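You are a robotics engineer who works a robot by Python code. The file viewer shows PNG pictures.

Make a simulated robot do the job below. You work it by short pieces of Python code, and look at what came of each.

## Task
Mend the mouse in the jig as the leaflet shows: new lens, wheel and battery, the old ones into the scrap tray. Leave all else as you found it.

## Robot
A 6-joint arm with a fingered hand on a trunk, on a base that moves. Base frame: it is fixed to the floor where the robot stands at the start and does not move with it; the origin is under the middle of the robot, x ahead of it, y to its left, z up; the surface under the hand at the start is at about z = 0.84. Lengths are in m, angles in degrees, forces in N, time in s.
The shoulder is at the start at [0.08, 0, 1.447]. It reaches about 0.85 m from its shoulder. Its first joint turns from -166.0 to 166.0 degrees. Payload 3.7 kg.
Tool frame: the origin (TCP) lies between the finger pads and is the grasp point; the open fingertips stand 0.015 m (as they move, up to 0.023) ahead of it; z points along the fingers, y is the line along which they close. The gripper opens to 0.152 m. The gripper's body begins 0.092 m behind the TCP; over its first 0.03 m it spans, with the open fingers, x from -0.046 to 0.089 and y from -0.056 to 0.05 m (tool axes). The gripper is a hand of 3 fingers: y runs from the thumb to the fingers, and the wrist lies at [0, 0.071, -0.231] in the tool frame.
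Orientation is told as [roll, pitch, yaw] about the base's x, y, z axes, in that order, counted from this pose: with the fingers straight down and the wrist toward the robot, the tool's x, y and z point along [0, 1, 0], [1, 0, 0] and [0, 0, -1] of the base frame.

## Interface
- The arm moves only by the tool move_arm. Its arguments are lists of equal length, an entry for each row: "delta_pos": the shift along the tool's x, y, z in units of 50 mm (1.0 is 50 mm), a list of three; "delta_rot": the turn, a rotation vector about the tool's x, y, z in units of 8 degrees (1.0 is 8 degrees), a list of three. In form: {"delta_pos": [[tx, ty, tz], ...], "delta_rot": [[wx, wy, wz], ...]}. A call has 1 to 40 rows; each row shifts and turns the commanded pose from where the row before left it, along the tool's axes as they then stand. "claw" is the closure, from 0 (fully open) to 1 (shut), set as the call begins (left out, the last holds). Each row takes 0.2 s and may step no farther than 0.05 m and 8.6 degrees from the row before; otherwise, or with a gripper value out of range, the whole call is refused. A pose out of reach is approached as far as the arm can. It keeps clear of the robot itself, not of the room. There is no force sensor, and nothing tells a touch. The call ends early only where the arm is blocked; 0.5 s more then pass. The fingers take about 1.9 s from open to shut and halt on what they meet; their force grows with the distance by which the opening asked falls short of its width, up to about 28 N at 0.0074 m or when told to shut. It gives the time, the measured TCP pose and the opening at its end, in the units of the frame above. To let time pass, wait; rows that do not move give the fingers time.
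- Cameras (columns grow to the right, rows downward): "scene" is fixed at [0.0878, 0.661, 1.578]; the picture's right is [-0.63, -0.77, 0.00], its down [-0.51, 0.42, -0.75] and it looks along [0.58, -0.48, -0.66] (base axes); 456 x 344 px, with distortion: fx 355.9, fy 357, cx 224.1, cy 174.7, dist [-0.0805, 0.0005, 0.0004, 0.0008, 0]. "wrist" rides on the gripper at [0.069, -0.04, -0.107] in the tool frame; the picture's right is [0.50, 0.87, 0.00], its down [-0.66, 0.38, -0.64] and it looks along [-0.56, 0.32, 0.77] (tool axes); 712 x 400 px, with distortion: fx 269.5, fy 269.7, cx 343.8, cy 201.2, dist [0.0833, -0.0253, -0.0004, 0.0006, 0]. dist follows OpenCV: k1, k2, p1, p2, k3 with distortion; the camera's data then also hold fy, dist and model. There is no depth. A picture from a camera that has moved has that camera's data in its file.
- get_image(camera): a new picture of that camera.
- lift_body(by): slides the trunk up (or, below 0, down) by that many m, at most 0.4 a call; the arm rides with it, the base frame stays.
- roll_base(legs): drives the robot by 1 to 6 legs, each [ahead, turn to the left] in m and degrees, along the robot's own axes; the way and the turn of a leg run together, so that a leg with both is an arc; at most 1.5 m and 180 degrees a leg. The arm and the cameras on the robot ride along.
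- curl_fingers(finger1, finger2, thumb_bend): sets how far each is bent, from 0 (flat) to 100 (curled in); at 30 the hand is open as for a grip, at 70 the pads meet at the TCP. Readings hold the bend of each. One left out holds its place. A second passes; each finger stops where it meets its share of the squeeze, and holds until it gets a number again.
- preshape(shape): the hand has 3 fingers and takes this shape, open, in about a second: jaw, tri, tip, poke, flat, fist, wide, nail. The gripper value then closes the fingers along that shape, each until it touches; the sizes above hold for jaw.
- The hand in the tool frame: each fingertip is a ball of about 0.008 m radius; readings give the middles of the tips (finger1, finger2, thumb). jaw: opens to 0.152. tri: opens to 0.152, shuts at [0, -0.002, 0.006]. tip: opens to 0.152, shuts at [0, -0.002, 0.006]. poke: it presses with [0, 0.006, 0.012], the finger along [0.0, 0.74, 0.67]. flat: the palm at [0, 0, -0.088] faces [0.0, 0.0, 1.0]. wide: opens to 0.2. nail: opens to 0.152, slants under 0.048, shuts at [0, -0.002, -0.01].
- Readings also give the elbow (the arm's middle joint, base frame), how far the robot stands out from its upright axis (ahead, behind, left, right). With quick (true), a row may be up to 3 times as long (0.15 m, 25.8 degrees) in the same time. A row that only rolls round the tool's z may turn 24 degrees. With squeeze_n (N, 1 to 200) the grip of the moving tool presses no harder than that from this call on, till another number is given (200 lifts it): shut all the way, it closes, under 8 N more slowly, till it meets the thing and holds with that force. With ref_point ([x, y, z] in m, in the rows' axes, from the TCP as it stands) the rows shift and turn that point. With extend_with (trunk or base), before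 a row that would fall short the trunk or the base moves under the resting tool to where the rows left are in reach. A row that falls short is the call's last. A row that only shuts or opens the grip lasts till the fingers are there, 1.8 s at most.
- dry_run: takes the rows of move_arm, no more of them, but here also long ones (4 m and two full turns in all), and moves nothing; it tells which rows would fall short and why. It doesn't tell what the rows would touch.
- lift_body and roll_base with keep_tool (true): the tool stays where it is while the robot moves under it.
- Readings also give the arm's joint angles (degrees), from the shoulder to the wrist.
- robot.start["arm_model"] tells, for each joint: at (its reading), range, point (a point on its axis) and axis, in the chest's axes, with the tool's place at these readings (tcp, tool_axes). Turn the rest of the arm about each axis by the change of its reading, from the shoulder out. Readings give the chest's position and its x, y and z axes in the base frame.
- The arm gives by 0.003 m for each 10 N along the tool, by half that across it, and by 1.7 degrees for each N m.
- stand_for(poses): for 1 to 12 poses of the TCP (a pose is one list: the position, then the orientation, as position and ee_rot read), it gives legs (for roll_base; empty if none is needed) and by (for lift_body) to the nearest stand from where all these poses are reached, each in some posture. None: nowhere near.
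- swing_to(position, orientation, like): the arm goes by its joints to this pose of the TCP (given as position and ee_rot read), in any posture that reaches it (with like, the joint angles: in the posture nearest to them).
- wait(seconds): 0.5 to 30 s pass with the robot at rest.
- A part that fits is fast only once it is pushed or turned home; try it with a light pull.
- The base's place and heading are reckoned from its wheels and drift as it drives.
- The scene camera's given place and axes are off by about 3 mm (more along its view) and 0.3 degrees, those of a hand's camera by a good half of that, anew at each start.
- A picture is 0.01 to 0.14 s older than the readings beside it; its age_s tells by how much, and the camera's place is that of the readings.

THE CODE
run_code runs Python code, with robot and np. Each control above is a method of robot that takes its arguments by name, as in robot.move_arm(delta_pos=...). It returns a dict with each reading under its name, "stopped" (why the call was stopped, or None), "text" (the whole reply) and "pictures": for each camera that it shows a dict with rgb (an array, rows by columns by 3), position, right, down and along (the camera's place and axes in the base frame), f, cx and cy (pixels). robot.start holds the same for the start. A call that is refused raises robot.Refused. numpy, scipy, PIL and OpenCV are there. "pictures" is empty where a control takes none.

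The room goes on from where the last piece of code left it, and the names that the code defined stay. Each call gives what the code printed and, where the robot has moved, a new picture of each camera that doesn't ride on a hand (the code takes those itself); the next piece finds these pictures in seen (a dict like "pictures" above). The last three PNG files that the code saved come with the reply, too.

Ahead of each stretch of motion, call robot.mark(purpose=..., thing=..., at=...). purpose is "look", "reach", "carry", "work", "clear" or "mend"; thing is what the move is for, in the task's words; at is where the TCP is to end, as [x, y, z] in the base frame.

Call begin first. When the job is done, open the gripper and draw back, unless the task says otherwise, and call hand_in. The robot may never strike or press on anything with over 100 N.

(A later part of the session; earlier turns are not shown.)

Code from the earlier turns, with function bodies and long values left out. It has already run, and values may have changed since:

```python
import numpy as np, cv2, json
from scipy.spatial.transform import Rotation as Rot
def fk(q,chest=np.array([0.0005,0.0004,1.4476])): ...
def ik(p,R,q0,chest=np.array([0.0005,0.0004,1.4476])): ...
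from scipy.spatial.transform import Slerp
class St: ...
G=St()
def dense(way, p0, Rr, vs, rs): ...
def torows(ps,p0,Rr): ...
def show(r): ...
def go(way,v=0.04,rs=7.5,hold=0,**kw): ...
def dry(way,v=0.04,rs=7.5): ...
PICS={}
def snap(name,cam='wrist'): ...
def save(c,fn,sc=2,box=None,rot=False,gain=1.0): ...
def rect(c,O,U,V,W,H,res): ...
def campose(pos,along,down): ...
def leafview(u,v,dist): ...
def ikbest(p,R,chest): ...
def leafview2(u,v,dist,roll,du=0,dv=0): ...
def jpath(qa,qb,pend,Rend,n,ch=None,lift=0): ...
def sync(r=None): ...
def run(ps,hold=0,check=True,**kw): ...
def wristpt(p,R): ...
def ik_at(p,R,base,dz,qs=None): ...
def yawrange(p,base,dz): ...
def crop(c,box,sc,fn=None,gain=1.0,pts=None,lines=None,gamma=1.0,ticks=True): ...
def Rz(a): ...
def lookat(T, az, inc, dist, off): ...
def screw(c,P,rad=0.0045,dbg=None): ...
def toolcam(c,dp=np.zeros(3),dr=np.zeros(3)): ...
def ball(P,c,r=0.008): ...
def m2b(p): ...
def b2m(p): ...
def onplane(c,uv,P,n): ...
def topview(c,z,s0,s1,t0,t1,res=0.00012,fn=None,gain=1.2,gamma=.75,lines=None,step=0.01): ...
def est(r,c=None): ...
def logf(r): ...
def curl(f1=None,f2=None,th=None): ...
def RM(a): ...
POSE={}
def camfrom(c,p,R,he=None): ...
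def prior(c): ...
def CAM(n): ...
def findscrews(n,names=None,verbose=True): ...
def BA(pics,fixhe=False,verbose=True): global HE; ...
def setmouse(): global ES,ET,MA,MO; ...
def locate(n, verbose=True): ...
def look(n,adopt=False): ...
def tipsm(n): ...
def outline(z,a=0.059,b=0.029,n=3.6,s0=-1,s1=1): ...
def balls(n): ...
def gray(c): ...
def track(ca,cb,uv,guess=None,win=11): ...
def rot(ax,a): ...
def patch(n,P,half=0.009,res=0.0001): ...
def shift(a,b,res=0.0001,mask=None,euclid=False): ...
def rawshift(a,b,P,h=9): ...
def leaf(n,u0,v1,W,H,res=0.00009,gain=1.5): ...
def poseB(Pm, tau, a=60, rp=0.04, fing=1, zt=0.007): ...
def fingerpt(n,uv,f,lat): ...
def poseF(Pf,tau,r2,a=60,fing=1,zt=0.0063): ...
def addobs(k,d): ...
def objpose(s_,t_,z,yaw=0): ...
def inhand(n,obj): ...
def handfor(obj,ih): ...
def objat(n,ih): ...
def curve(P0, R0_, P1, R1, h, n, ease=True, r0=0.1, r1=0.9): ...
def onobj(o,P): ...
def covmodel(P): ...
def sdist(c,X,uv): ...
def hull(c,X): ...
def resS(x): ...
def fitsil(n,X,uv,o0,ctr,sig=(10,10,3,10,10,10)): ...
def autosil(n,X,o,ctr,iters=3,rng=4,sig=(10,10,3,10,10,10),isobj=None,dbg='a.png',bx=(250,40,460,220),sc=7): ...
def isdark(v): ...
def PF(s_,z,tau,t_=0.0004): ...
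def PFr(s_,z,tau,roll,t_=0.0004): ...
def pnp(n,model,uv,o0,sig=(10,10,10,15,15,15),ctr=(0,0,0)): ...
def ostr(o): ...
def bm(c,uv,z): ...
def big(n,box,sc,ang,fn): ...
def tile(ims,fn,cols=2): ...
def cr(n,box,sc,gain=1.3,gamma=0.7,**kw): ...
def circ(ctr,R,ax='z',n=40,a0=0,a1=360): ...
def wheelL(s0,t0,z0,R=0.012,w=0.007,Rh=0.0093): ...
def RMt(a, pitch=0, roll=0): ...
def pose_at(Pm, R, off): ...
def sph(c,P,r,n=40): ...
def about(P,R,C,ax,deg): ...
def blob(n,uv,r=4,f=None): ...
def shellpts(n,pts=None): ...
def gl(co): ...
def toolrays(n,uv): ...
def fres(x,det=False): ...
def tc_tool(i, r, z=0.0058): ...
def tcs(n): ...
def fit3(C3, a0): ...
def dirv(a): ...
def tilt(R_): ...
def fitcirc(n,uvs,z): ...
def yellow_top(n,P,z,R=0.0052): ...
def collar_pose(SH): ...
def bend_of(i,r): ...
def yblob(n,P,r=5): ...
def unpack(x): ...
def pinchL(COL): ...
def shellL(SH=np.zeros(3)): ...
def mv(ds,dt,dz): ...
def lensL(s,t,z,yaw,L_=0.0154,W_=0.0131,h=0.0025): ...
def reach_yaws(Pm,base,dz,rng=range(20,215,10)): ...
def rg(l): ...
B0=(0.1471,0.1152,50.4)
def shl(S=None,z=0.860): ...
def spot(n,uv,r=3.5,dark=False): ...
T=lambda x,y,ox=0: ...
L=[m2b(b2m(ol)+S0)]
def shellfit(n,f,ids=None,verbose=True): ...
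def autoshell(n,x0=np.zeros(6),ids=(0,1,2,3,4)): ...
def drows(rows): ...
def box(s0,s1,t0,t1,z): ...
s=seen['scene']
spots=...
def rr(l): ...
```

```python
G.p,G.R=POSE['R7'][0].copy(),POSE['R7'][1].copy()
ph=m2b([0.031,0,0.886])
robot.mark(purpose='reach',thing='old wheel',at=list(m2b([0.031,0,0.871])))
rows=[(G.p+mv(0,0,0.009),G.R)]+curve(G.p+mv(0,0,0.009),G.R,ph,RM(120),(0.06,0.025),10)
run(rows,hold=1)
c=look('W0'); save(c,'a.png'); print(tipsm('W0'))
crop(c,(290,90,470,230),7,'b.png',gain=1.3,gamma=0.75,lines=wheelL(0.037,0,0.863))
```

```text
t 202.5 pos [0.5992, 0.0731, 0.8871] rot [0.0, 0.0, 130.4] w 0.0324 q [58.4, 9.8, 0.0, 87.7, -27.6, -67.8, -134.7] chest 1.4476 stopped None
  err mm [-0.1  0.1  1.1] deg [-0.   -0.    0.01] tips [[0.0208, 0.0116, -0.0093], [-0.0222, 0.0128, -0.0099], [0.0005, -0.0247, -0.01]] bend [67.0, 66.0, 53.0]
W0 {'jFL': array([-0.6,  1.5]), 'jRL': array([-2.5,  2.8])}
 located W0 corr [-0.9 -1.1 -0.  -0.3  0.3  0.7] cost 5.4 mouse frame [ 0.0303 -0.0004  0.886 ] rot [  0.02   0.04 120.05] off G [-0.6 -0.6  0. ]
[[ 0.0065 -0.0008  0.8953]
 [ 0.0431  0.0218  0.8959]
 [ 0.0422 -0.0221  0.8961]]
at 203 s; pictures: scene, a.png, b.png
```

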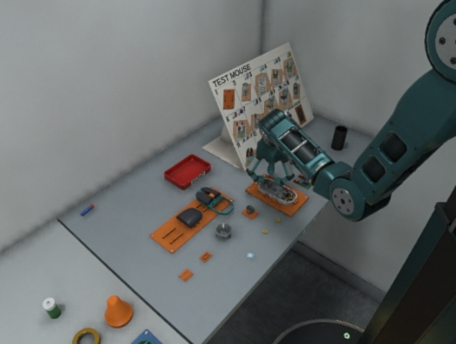

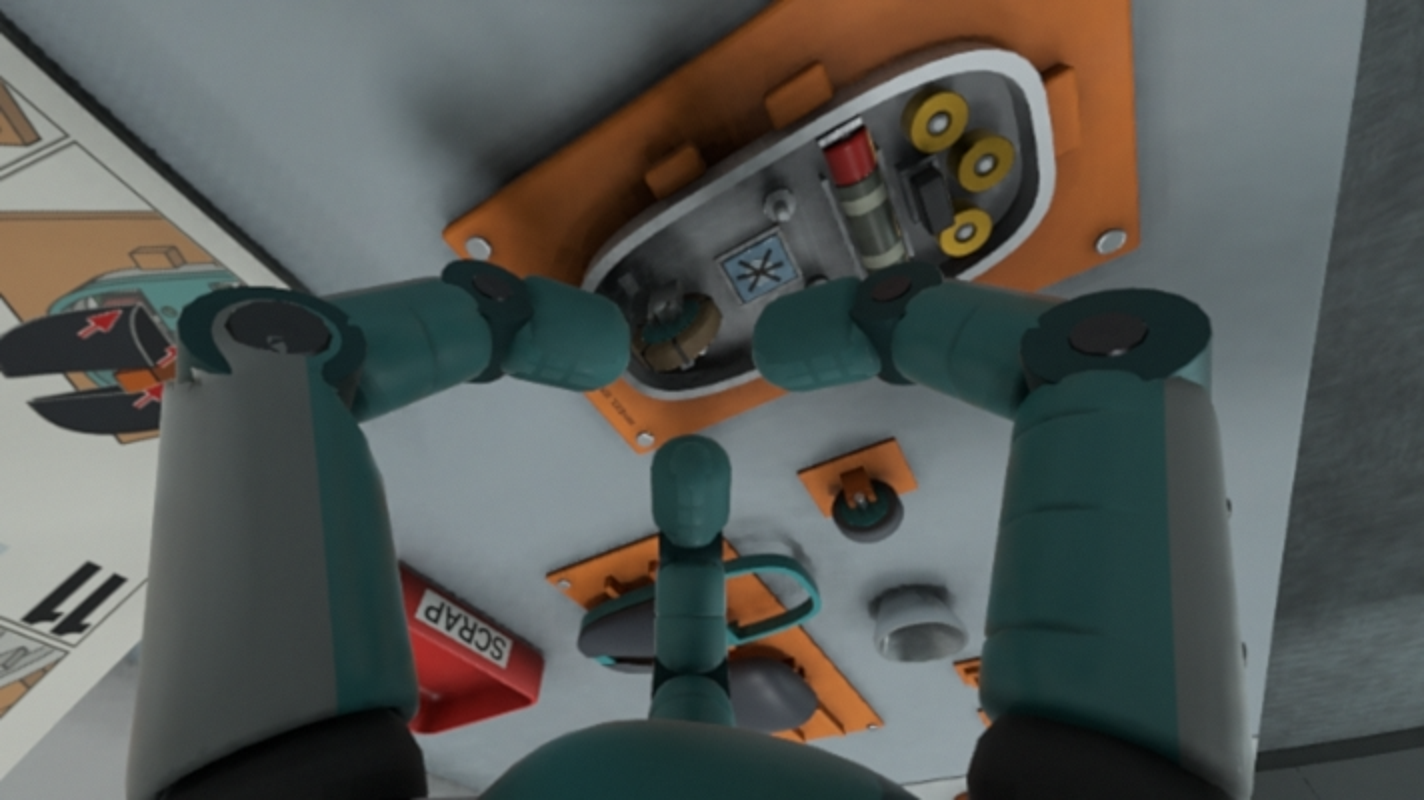

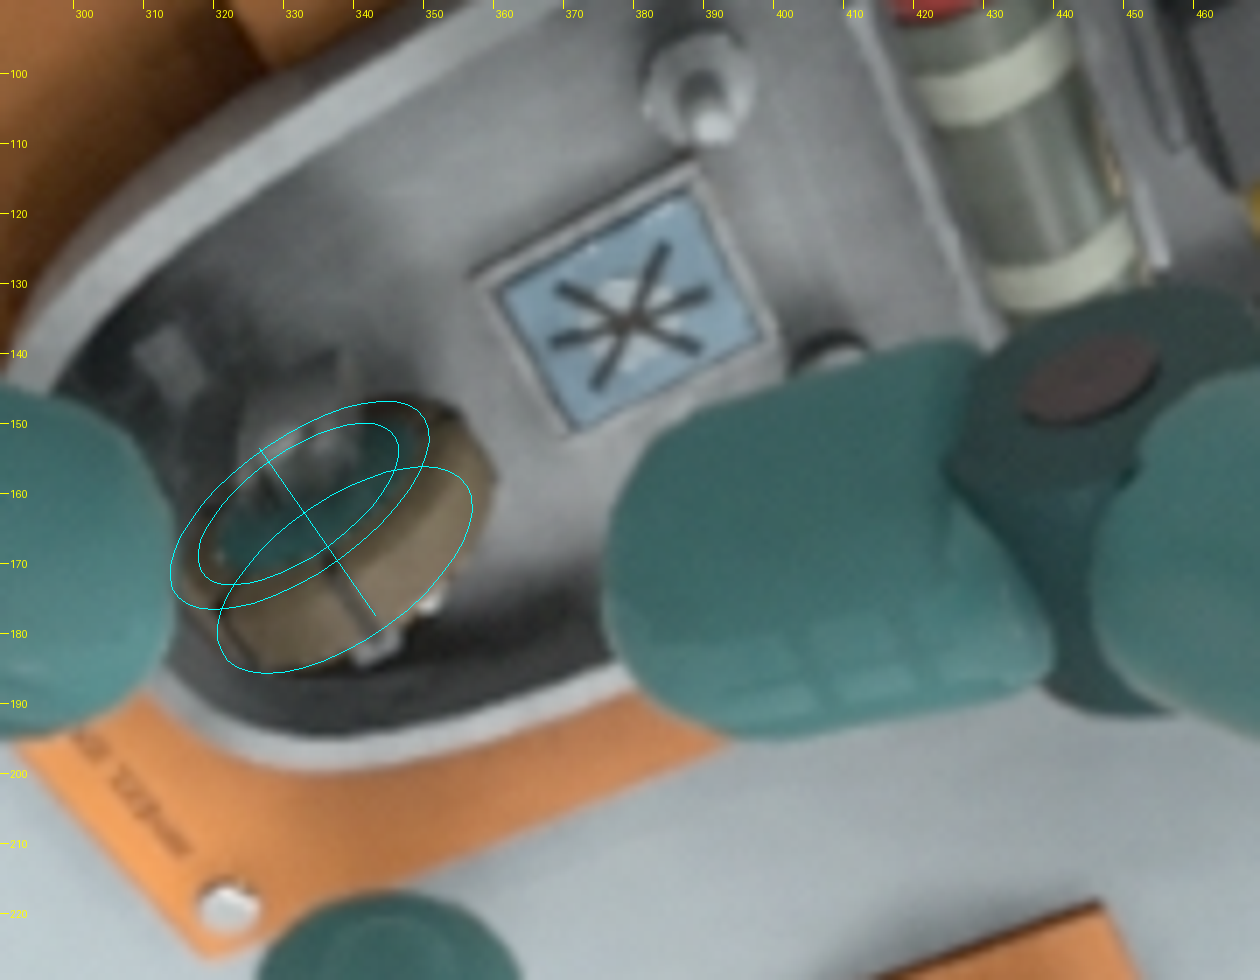

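```python
tile([cr('W0',(300,130,380,200),9,gain=1.6,lines=wheelL(s_,t_,0.863)) for s_,t_ in [(0.0355,0.0003),(0.035,0.001)]],'b.png',2)
topview(c,0.852,-0.02,0.06,-0.03,0.03,0.00008,'a.png',step=0.005,gain=1.4)
```

```text
at 203 s; pictures: b.png, a.png
```

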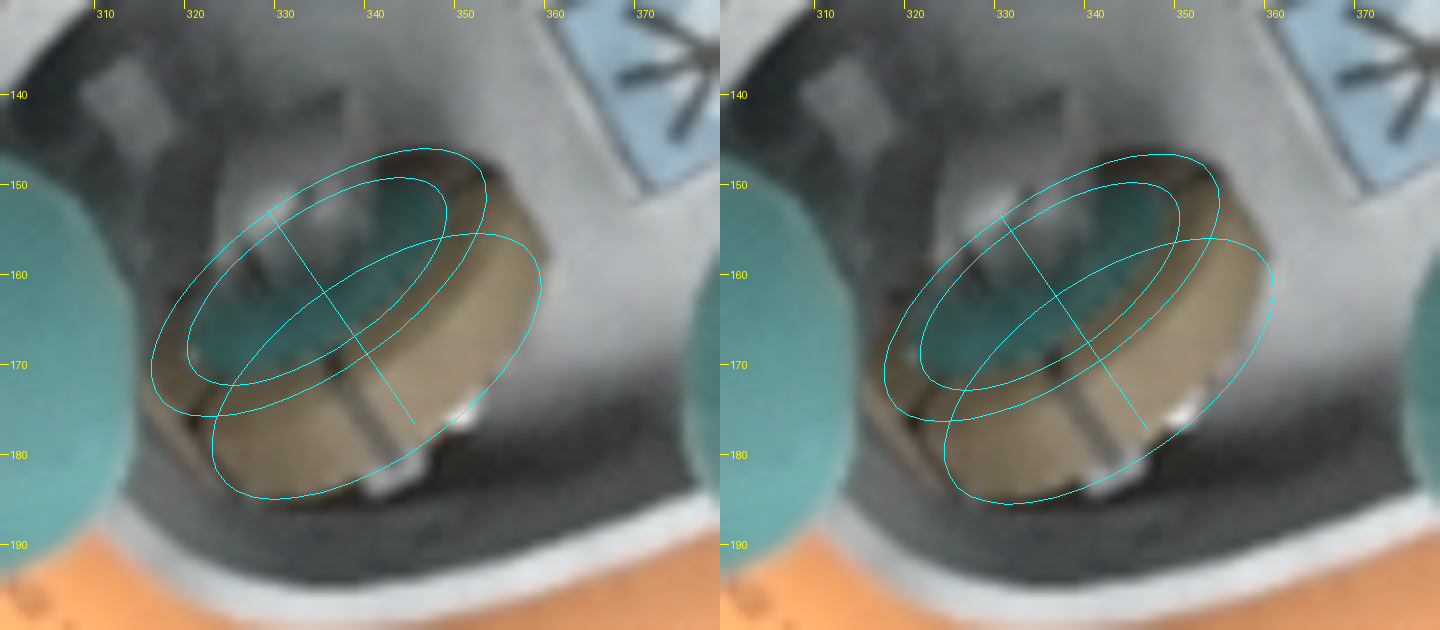

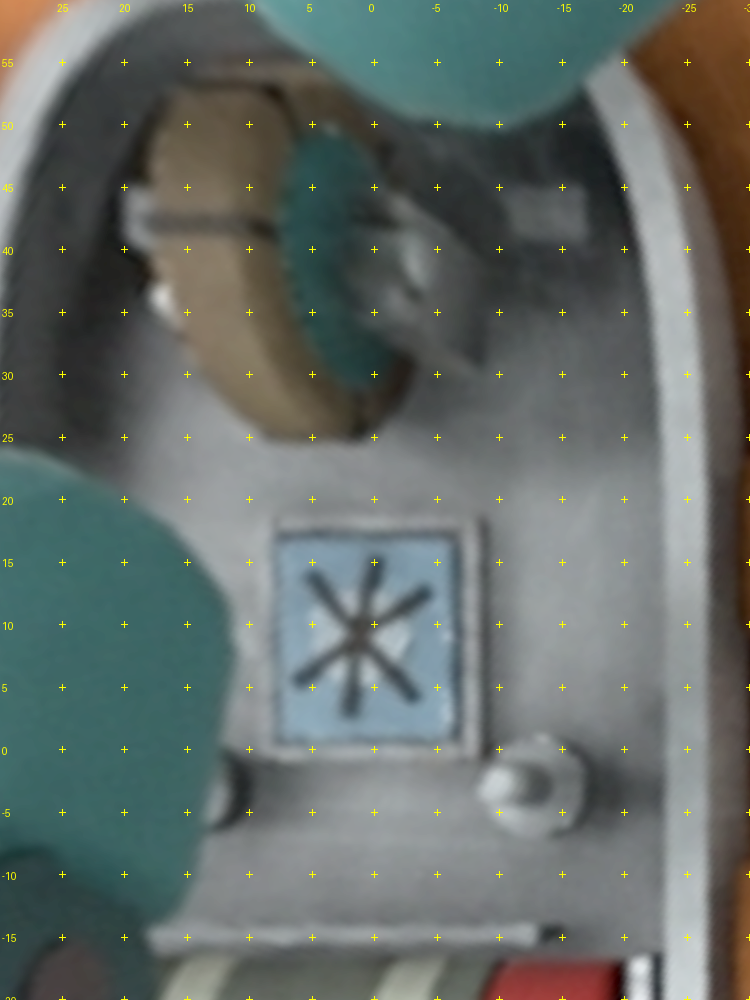

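```python
G.p,G.R=POSE['W0'][0].copy(),POSE['W0'][1].copy()
pw=m2b([0.0312,0.0003,0.8712])
robot.mark(purpose='reach',thing='old wheel',at=list(pw))
go([(pw+mv(0,0,0.008),RM(120),0.0035),(pw,RM(120),0.003)],hold=1,claw=0.87,squeeze_n=4)
c=look('W1'); print(tipsm('W1'))
tile([cr('W1',(290,130,400,230),9,gain=1.6,lines=wheelL(0.0357,0.0003,0.863))],'b.png',1)
```

```text
t 203.9 pos [0.599, 0.0743, 0.8717] rot [0.0, 0.0, 130.4] w 0.0189 q [58.3, 10.1, 0.0, 84.1, -28.3, -64.9, -132.9] chest 1.4476 stopped None
  err mm [-0.5  1.   0.5] deg [0.   0.   0.01] tips [[0.0148, 0.0082, -0.0102], [-0.015, 0.0089, -0.0113], [-0.0004, -0.0182, -0.0104]] bend [71.0, 71.0, 57.0]
W1 {'jFR': array([2.1, 0.4]), 'jRL': array([1.2, 0.7])}
 located W1 corr [ 0.6 -0.6  0.2 -0.3 -0.5  0.5] cost 2.5 mouse frame [0.0312 0.0002 0.871 ] rot [ -0.03   0.08 120.05] off G [ 0.  -0.1 -0.2]
[[ 0.0143 -0.0001  0.8812]
 [ 0.0397  0.0154  0.8823]
 [ 0.0406 -0.0154  0.8815]]
at 204 s; pictures: scene, b.png
```

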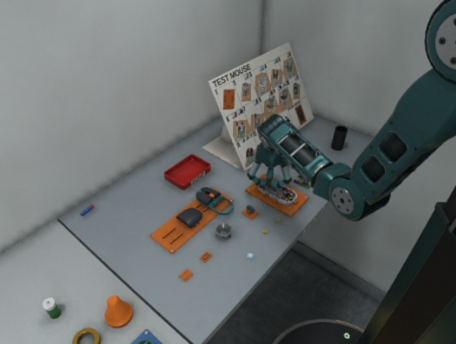

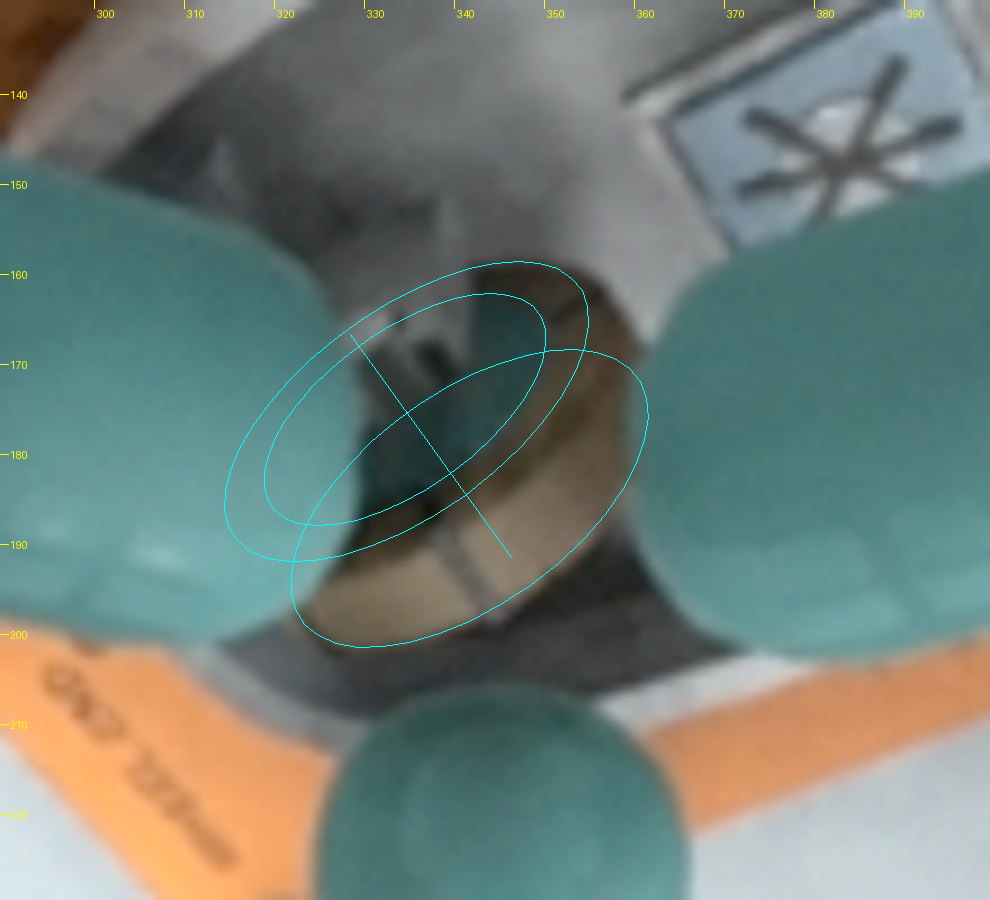

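```python
run([(G.p,G.R)],hold=3,claw=1.0,squeeze_n=5)
c=look('W2'); print(tipsm('W2'))
robot.mark(purpose='work',thing='old wheel',at=list(G.p+mv(0,0,0.003)))
go([(G.p+mv(0,0,0.003),G.R,0.001)])
c=look('W3')
tile([cr(n,(250,50,520,260),3,lines=L,gain=1.5) for n in ['W1','W2','W3']]+[cr('W3',(310,140,390,210),9,gain=1.6)],'b.png',2)
```

```text
t 205.3 pos [0.599, 0.0744, 0.872] rot [-0.1, 0.0, 130.4] w 0.0052 q [58.3, 10.0, 0.0, 84.2, -28.3, -65.0, -132.9] chest 1.4476 stopped None
  err mm [-0.5  1.1  0.8] deg [ 0.06 -0.08  0.01] tips [[0.0073, 0.0042, -0.0117], [-0.0095, 0.0053, -0.0085], [0.0002, -0.0121, -0.0096]] bend [75.0, 73.0, 60.0]
W2 {'jFR': array([1.9, 0.3]), 'jRL': array([0.8, 0.8])}
 located W2 corr [ 0.5 -0.6  0.2 -0.3 -0.5  0.8] cost 2.3 mouse frame [0.031  0.0003 0.8714] rot [ -0.1    0.09 120.08] off G [-0.2 -0.   0.2]
[[ 0.0226  0.0003  0.8831]
 [ 0.0366  0.0097  0.8799]
 [ 0.0369 -0.0103  0.8811]]
t 206.4 pos [0.5989, 0.0738, 0.8728] rot [0.0, 0.0, 130.4] w 0.0052 q [58.3, 10.0, 0.0, 84.7, -28.2, -65.4, -133.2] chest 1.4476 stopped None
  err mm [-0.6  0.5 -1.4] deg [0.   0.   0.01] tips [[0.0071, 0.0042, -0.0115], [-0.0095, 0.0053, -0.0085], [0.0002, -0.0121, -0.0096]] bend [75.0, 73.0, 60.0]
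W3 {'jFR': array([ 0.3, -0.7]), 'jRL': array([-0.5, -0.2])}
 located W3 corr [ 0.   0.1  0.4 -0.1 -0.2  0.8] cost 0.9 mouse frame [0.031  0.0002 0.8732] rot [  0.01   0.05 120.1 ] off G [-0.2 -0.1 -1. ]
at 206 s; pictures: scene, b.png
```

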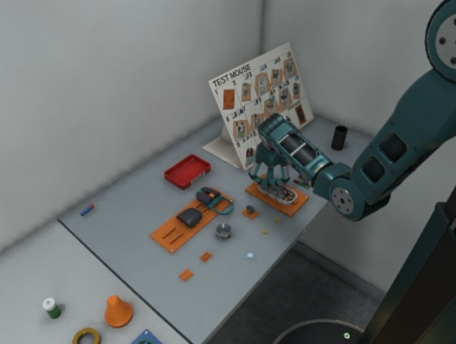

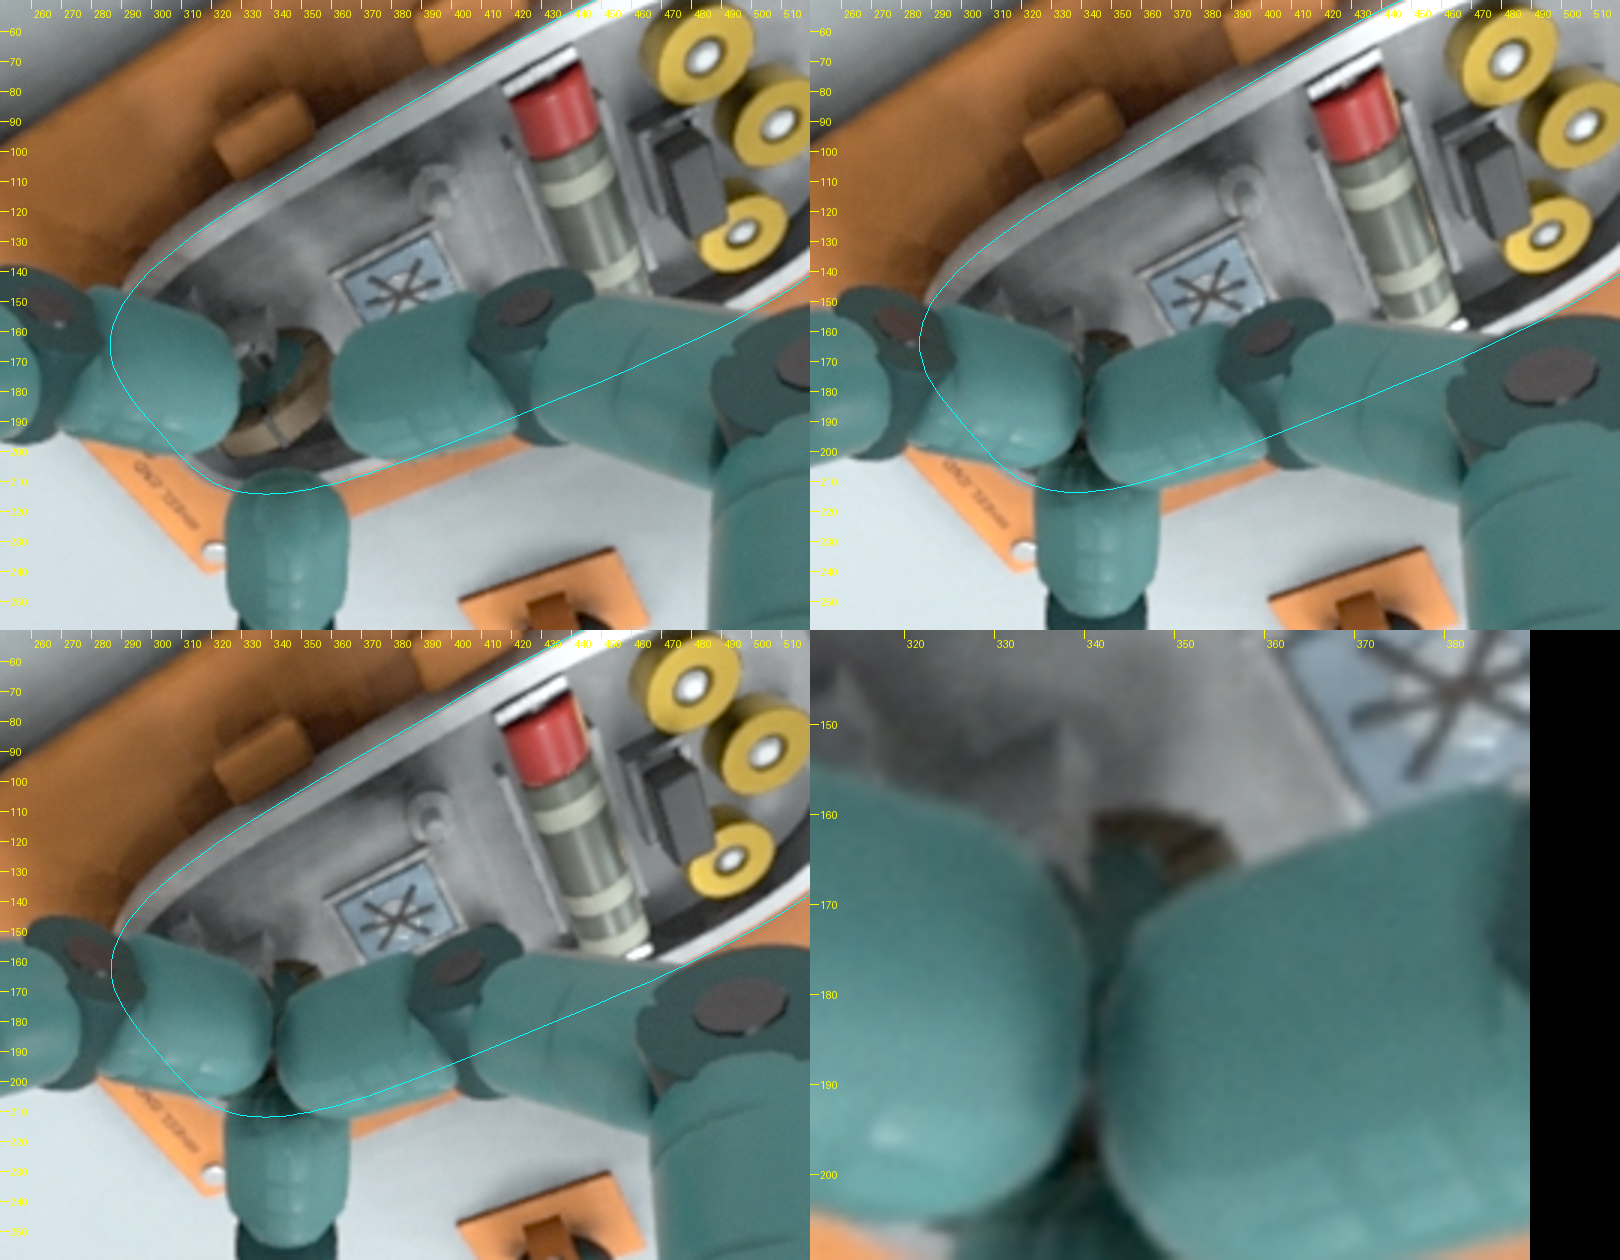

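```python
robot.mark(purpose='carry',thing='old wheel',at=list(G.p+mv(0,0,0.008)))
go([(G.p+mv(0,0,0.008),G.R,0.002)])
c=look('W4')
tile([cr(n,(250,50,520,260),3,lines=L,gain=1.5) for n in ['W4']]+[cr('W4',(310,130,390,200),9,gain=1.6)],'b.png',2)
```

```text
t 207.7 pos [0.5992, 0.0722, 0.882] rot [-0.1, 0.0, 130.4] w 0.0052 q [58.4, 9.8, 0.0, 86.8, -27.7, -67.0, -134.3] chest 1.4476 stopped None
  err mm [-0.3 -1.1 -0.2] deg [ 0.06 -0.08  0.01] tips [[0.0071, 0.0042, -0.0115], [-0.0095, 0.0053, -0.0085], [0.0002, -0.0121, -0.0096]] bend [75.0, 73.0, 60.0]
W4 {'jFR': array([ 0. , -0.1]), 'jRL': array([-1.3,  0.6])}
 located W4 corr [-0.3 -0.2  0.4 -0.2 -0.1  1.2] cost 1.4 mouse frame [ 0.0299 -0.0003  0.8819] rot [ -0.01   0.05 120.08] off G [-1.2 -0.8 -0.3]
at 208 s; pictures: scene, b.png
```

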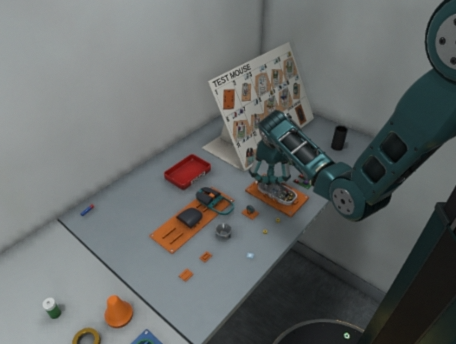

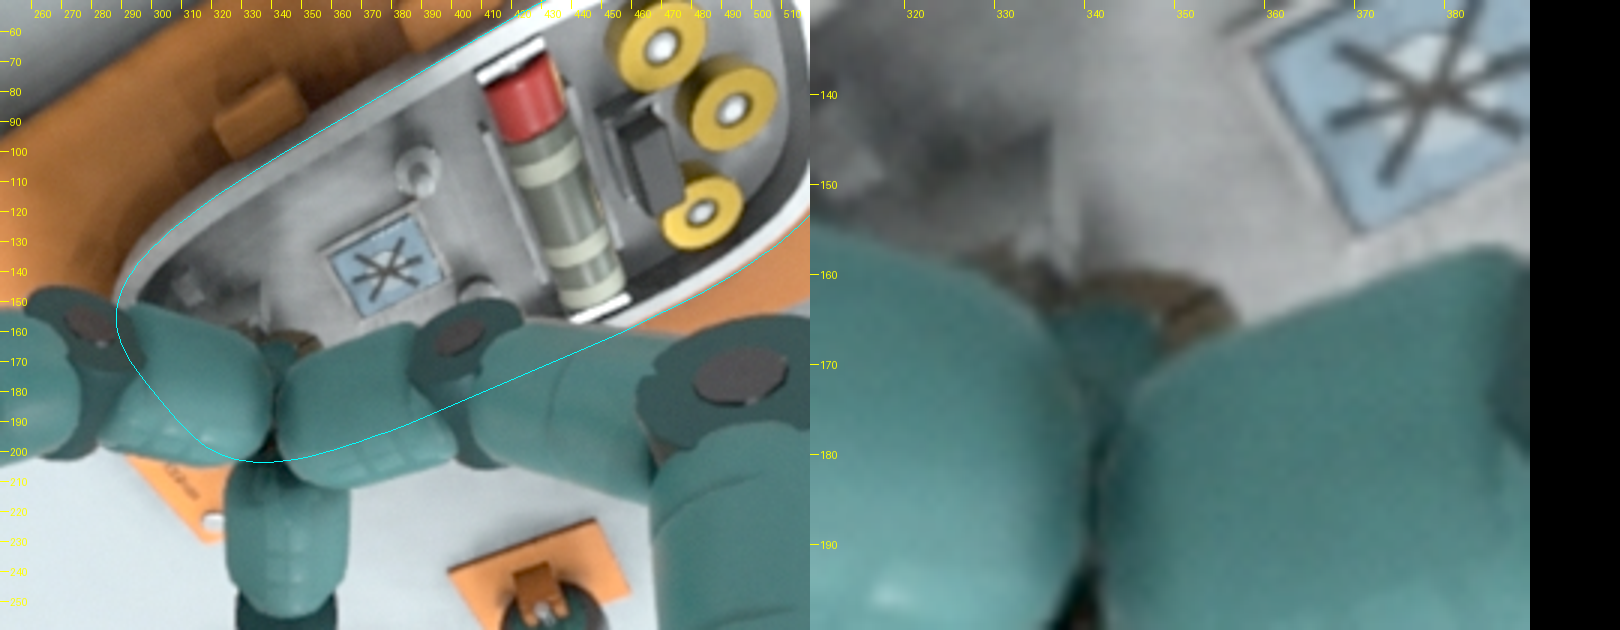

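```python
sc=seen['scene']
for uv in [(208,80),(244,170)]:
    A=bm(sc,uv,0.84);Bq=bm(sc,uv,1.1); k=(-0.028-A[1])/(Bq[1]-A[1]); print(uv,(A+(Bq-A)*k).round(3))
def bez(Ps,Ra,Rb,n,r0=0.1,r1=0.9):
    from math import comb
    Ps=np.array(Ps);d=len(Ps)-1;sl=Slerp([0,1],Rot.from_matrix([Ra,Rb]));out=[]
    for k in range(1,n+1):
        t=k/n;out.append((sum(comb(d,i)*(1-t)**(d-i)*t**i*Ps[i] for i in range(d+1)),sl(np.clip((t-r0)/(r1-r0),0,1)).as_matrix()))
    return out
pt=m2b([0.262,0.112,0.872])
rows=bez([G.p,G.p+mv(0,0,0.06),m2b([0.08,0.115,0.955]),pt+mv(0,0,0.075),pt],G.R,RM(148),16)
print([b2m(r[0]).round(3).tolist() for r in rows])
print(drows(rows))
```

```text
(208, 80) [ 0.289 -0.028  1.105]
(244, 170) [ 0.144 -0.028  0.841]
[[0.032, 0.003, 0.896], [0.036, 0.009, 0.908], [0.043, 0.019, 0.918], [0.053, 0.03, 0.926], [0.066, 0.043, 0.932], [0.082, 0.055, 0.937], [0.101, 0.067, 0.939], [0.122, 0.078, 0.94], [0.144, 0.088, 0.939], [0.167, 0.096, 0.936], [0.19, 0.102, 0.931], [0.212, 0.107, 0.924], [0.231, 0.11, 0.915], [0.247, 0.111, 0.904], [0.258, 0.112, 0.889], [0.262, 0.112, 0.872]]
(16, 'would fall short: row 14, 15, 16 (row 14: the arm is stretched; short by 0.009 m and 1.0 degrees; the last pose is in reach with the trunk moved by -0.2 m; with extend_with the robot looks for a place from which the rows are in reach)\nfingertips at the last pose, as now bent (base frame): [[0.8, 0.221, 0.884], [0.804, 0.237, 0.882], [0.817, 0.222, 0.882]]')
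at 208 s; pictures: scene
```

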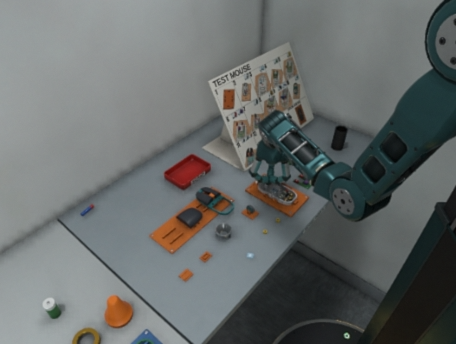

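```python
for pitch in (-8,-12,-16):
  for a in (135,148):
    pt=m2b([0.260,0.112,0.870])
    rows=bez([G.p,G.p+mv(0,0,0.06),m2b([0.08,0.115,0.955]),pt+mv(0,0,0.075),pt],G.R,RMt(a,pitch),16,r1=0.8)
    print(pitch,a,drows(rows)[1][:130])
```

```text
-8 135 would fall short: row 15, 16 (row 15: the arm is stretched; short by 0.01 m and 0.0 degrees; the last pose is in reach with the tr
-8 148 would fall short: row 15, 16 (row 15: the arm is stretched; short by 0.003 m and 0.0 degrees; the last pose is in reach with the t
-12 135 would fall short: row 16 (row 16: the arm is stretched; short by 0.018 m and 0.0 degrees; the last pose is in reach with the trunk
-12 148 would fall short: row 16 (row 16: the arm is stretched; short by 0.009 m and 0.0 degrees; the last pose is in reach with the trunk
-16 135 would fall short: row 16 (row 16: the arm is stretched; short by 0.007 m and 0.0 degrees; the last pose is in reach with the trunk
-16 148 every row is in reach
fingertips at the last pose, as now bent (base frame): [[0.795, 0.22, 0.88], [0.8, 0.237, 0.88], [0.812, 0.2
at 208 s; pictures: scene
```

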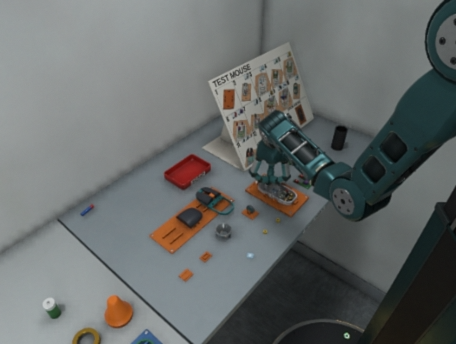

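```python
pt=m2b([0.259,0.112,0.871])
robot.mark(purpose='carry',thing='old wheel',at=list(pt))
rows=bez([G.p,G.p+mv(0,0,0.06),m2b([0.08,0.115,0.955]),pt+mv(0,0,0.075),pt],G.R,RMt(150,-17),17,r1=0.8)
run(rows,hold=1)
snap('W5'); save(PICS['W5'],'a.png')
```

```text
t 211.7 pos [0.8031, 0.2253, 0.8723] rot [-8.9, 15.0, 159.4] w 0.0051 q [43.2, 41.4, 0.0, 24.1, -55.3, -19.6, -104.4] chest 1.4476 stopped None
  err mm [-0.3  1.   1.3] deg [ 0.07 -0.38  0.18] tips [[0.0065, 0.0038, -0.0129], [-0.0095, 0.0053, -0.0085], [0.0002, -0.0121, -0.0096]] bend [76.0, 73.0, 60.0]
at 212 s; pictures: scene, a.png
```

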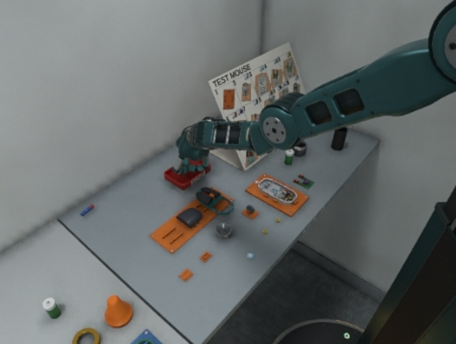

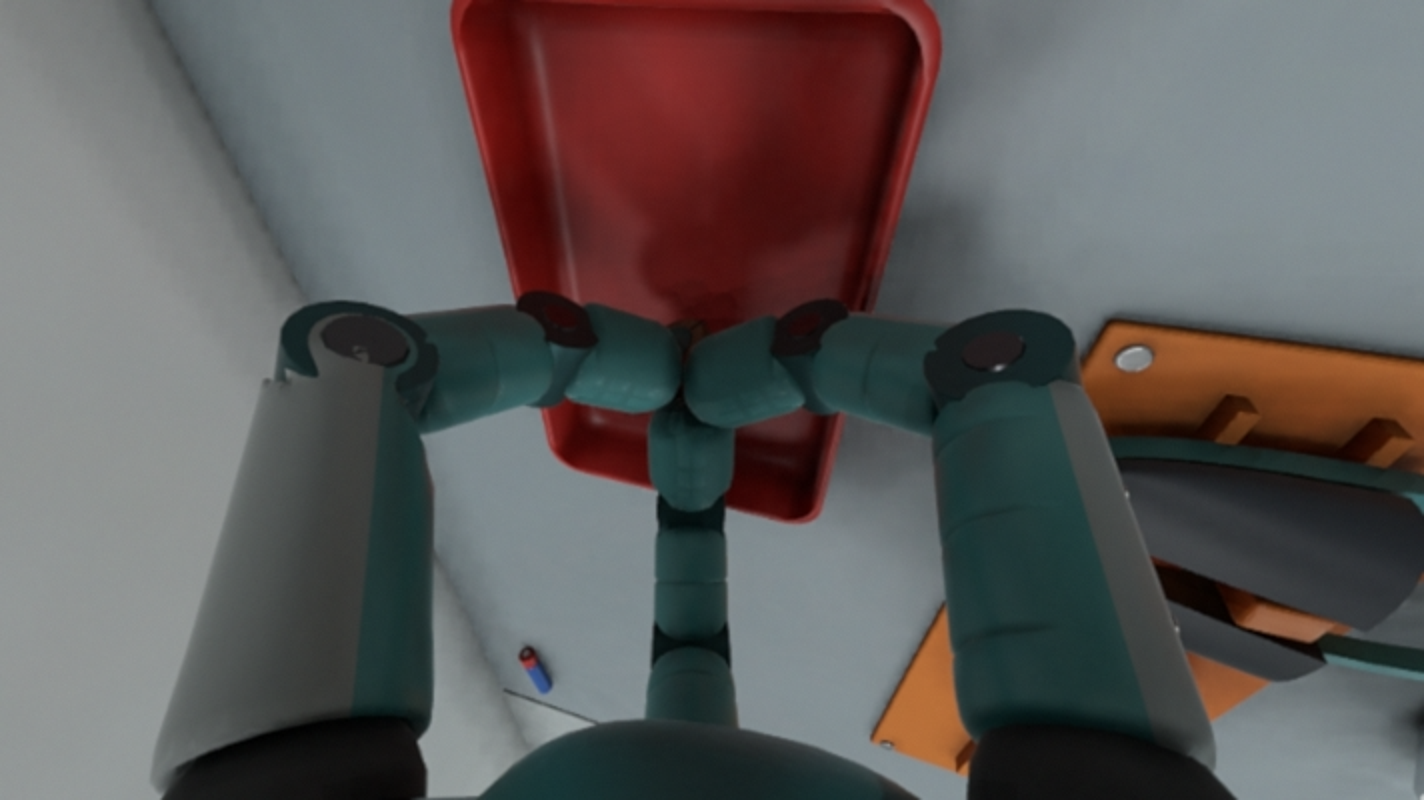

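```python
robot.mark(purpose='clear',thing='old wheel',at=list(G.p+mv(0,0,0.03)))
run([(G.p,G.R)]*2,claw=0.82,squeeze_n=5)
snap('W6'); save(PICS['W6'],'a.png')
```

```text
t 213.0 pos [0.8031, 0.2248, 0.872] rot [-8.9, 14.9, 159.4] w 0.0269 q [43.2, 41.3, 0.0, 24.1, -55.2, -19.6, -104.5] chest 1.4476 stopped None
  err mm [-0.3  0.5  1. ] deg [ 0.11 -0.29  0.18] tips [[0.0189, 0.011, -0.0097], [-0.0189, 0.0108, -0.0096], [0.0001, -0.0213, -0.0102]] bend [69.0, 68.0, 54.0]
at 213 s; pictures: scene, a.png
```

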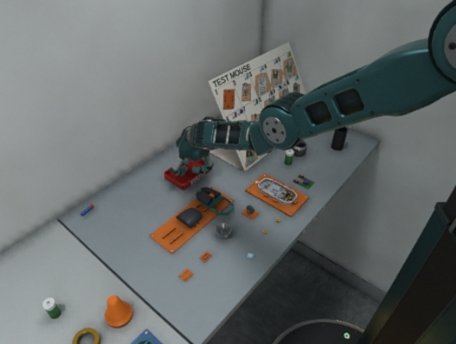

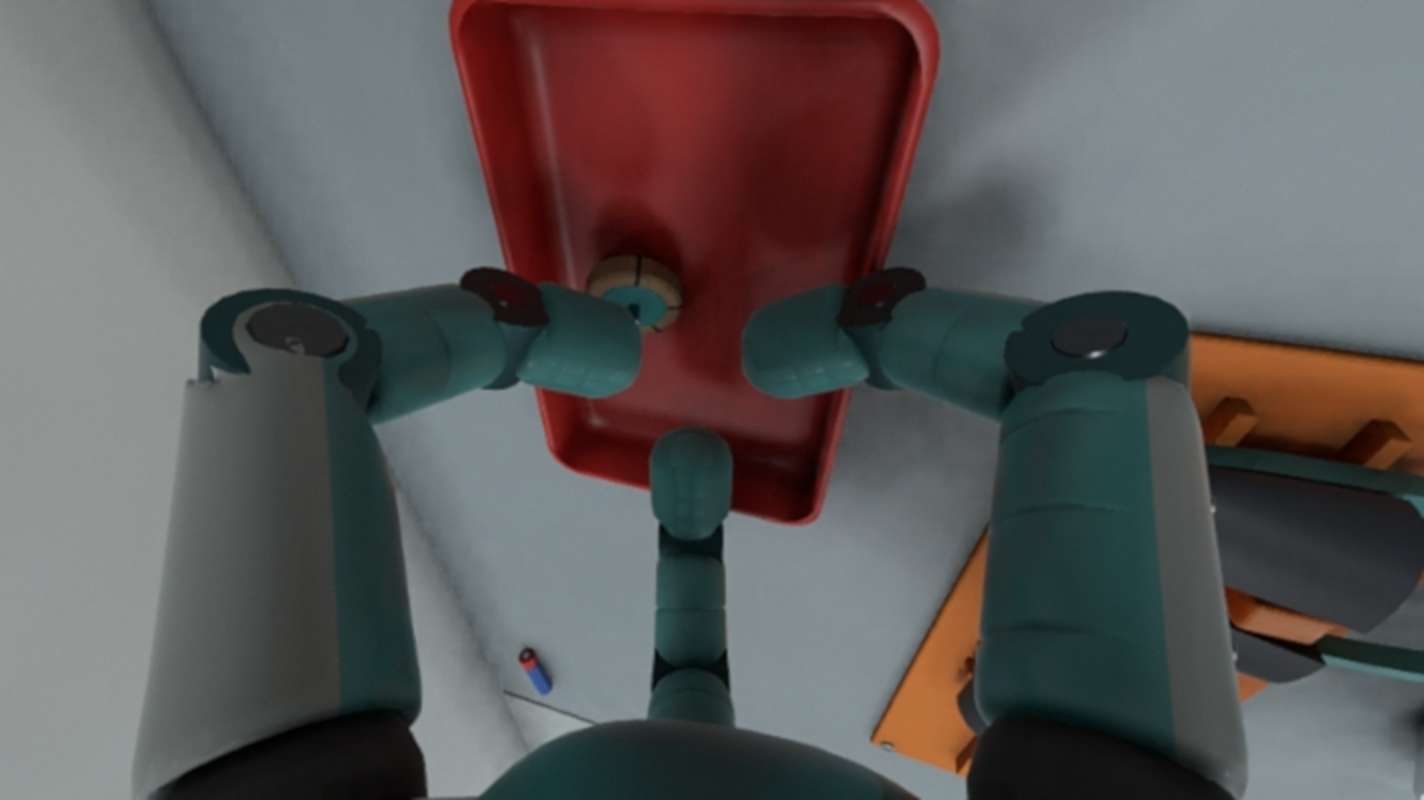

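```python
tile([cr('W0',(395,45,485,150),8,gain=1.3),cr('Q0',(295,75,415,165),7,gain=1.6),cr('Q7',(305,100,425,170),7,gain=1.6),cr('R5',(355,270,435,335),10,gain=1.3)],'b.png',2)
```

```text
at 213 s; pictures: b.png
```

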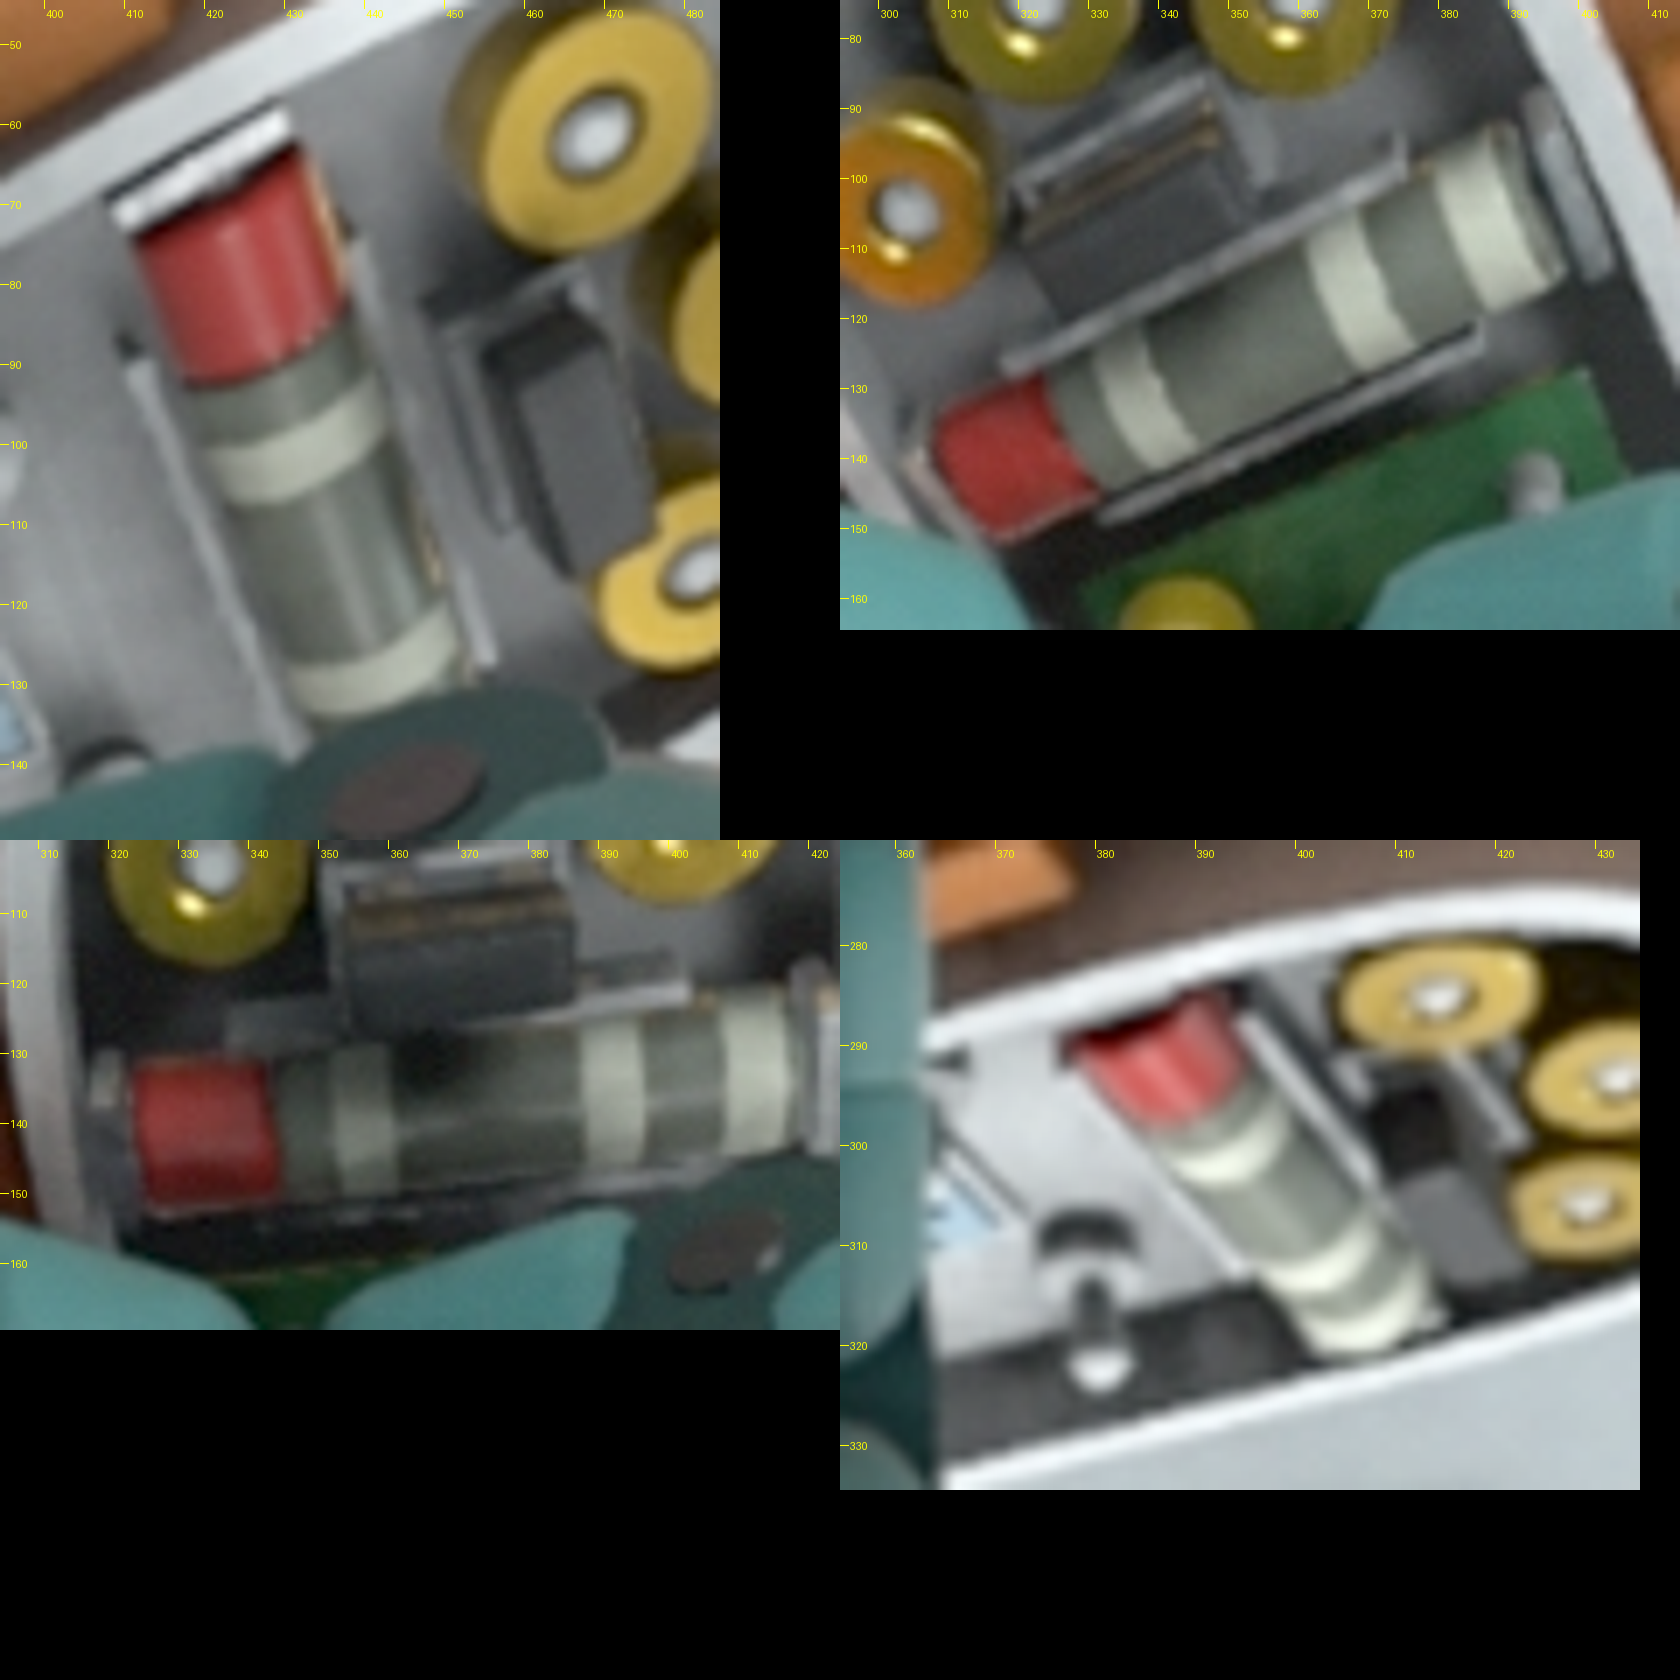

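```python
tile([cr('W0',(350,88,420,158),11,gain=1.2,gamma=1),cr('W4',(350,92,420,162),11,gain=1.2,gamma=1),cr('W1',(350,102,420,172),11,gain=1.2,gamma=1),cr('R5',(355,285,395,330),17,gain=1.0,gamma=1)],'b.png',2)
```

```text
at 213 s; pictures: b.png
```

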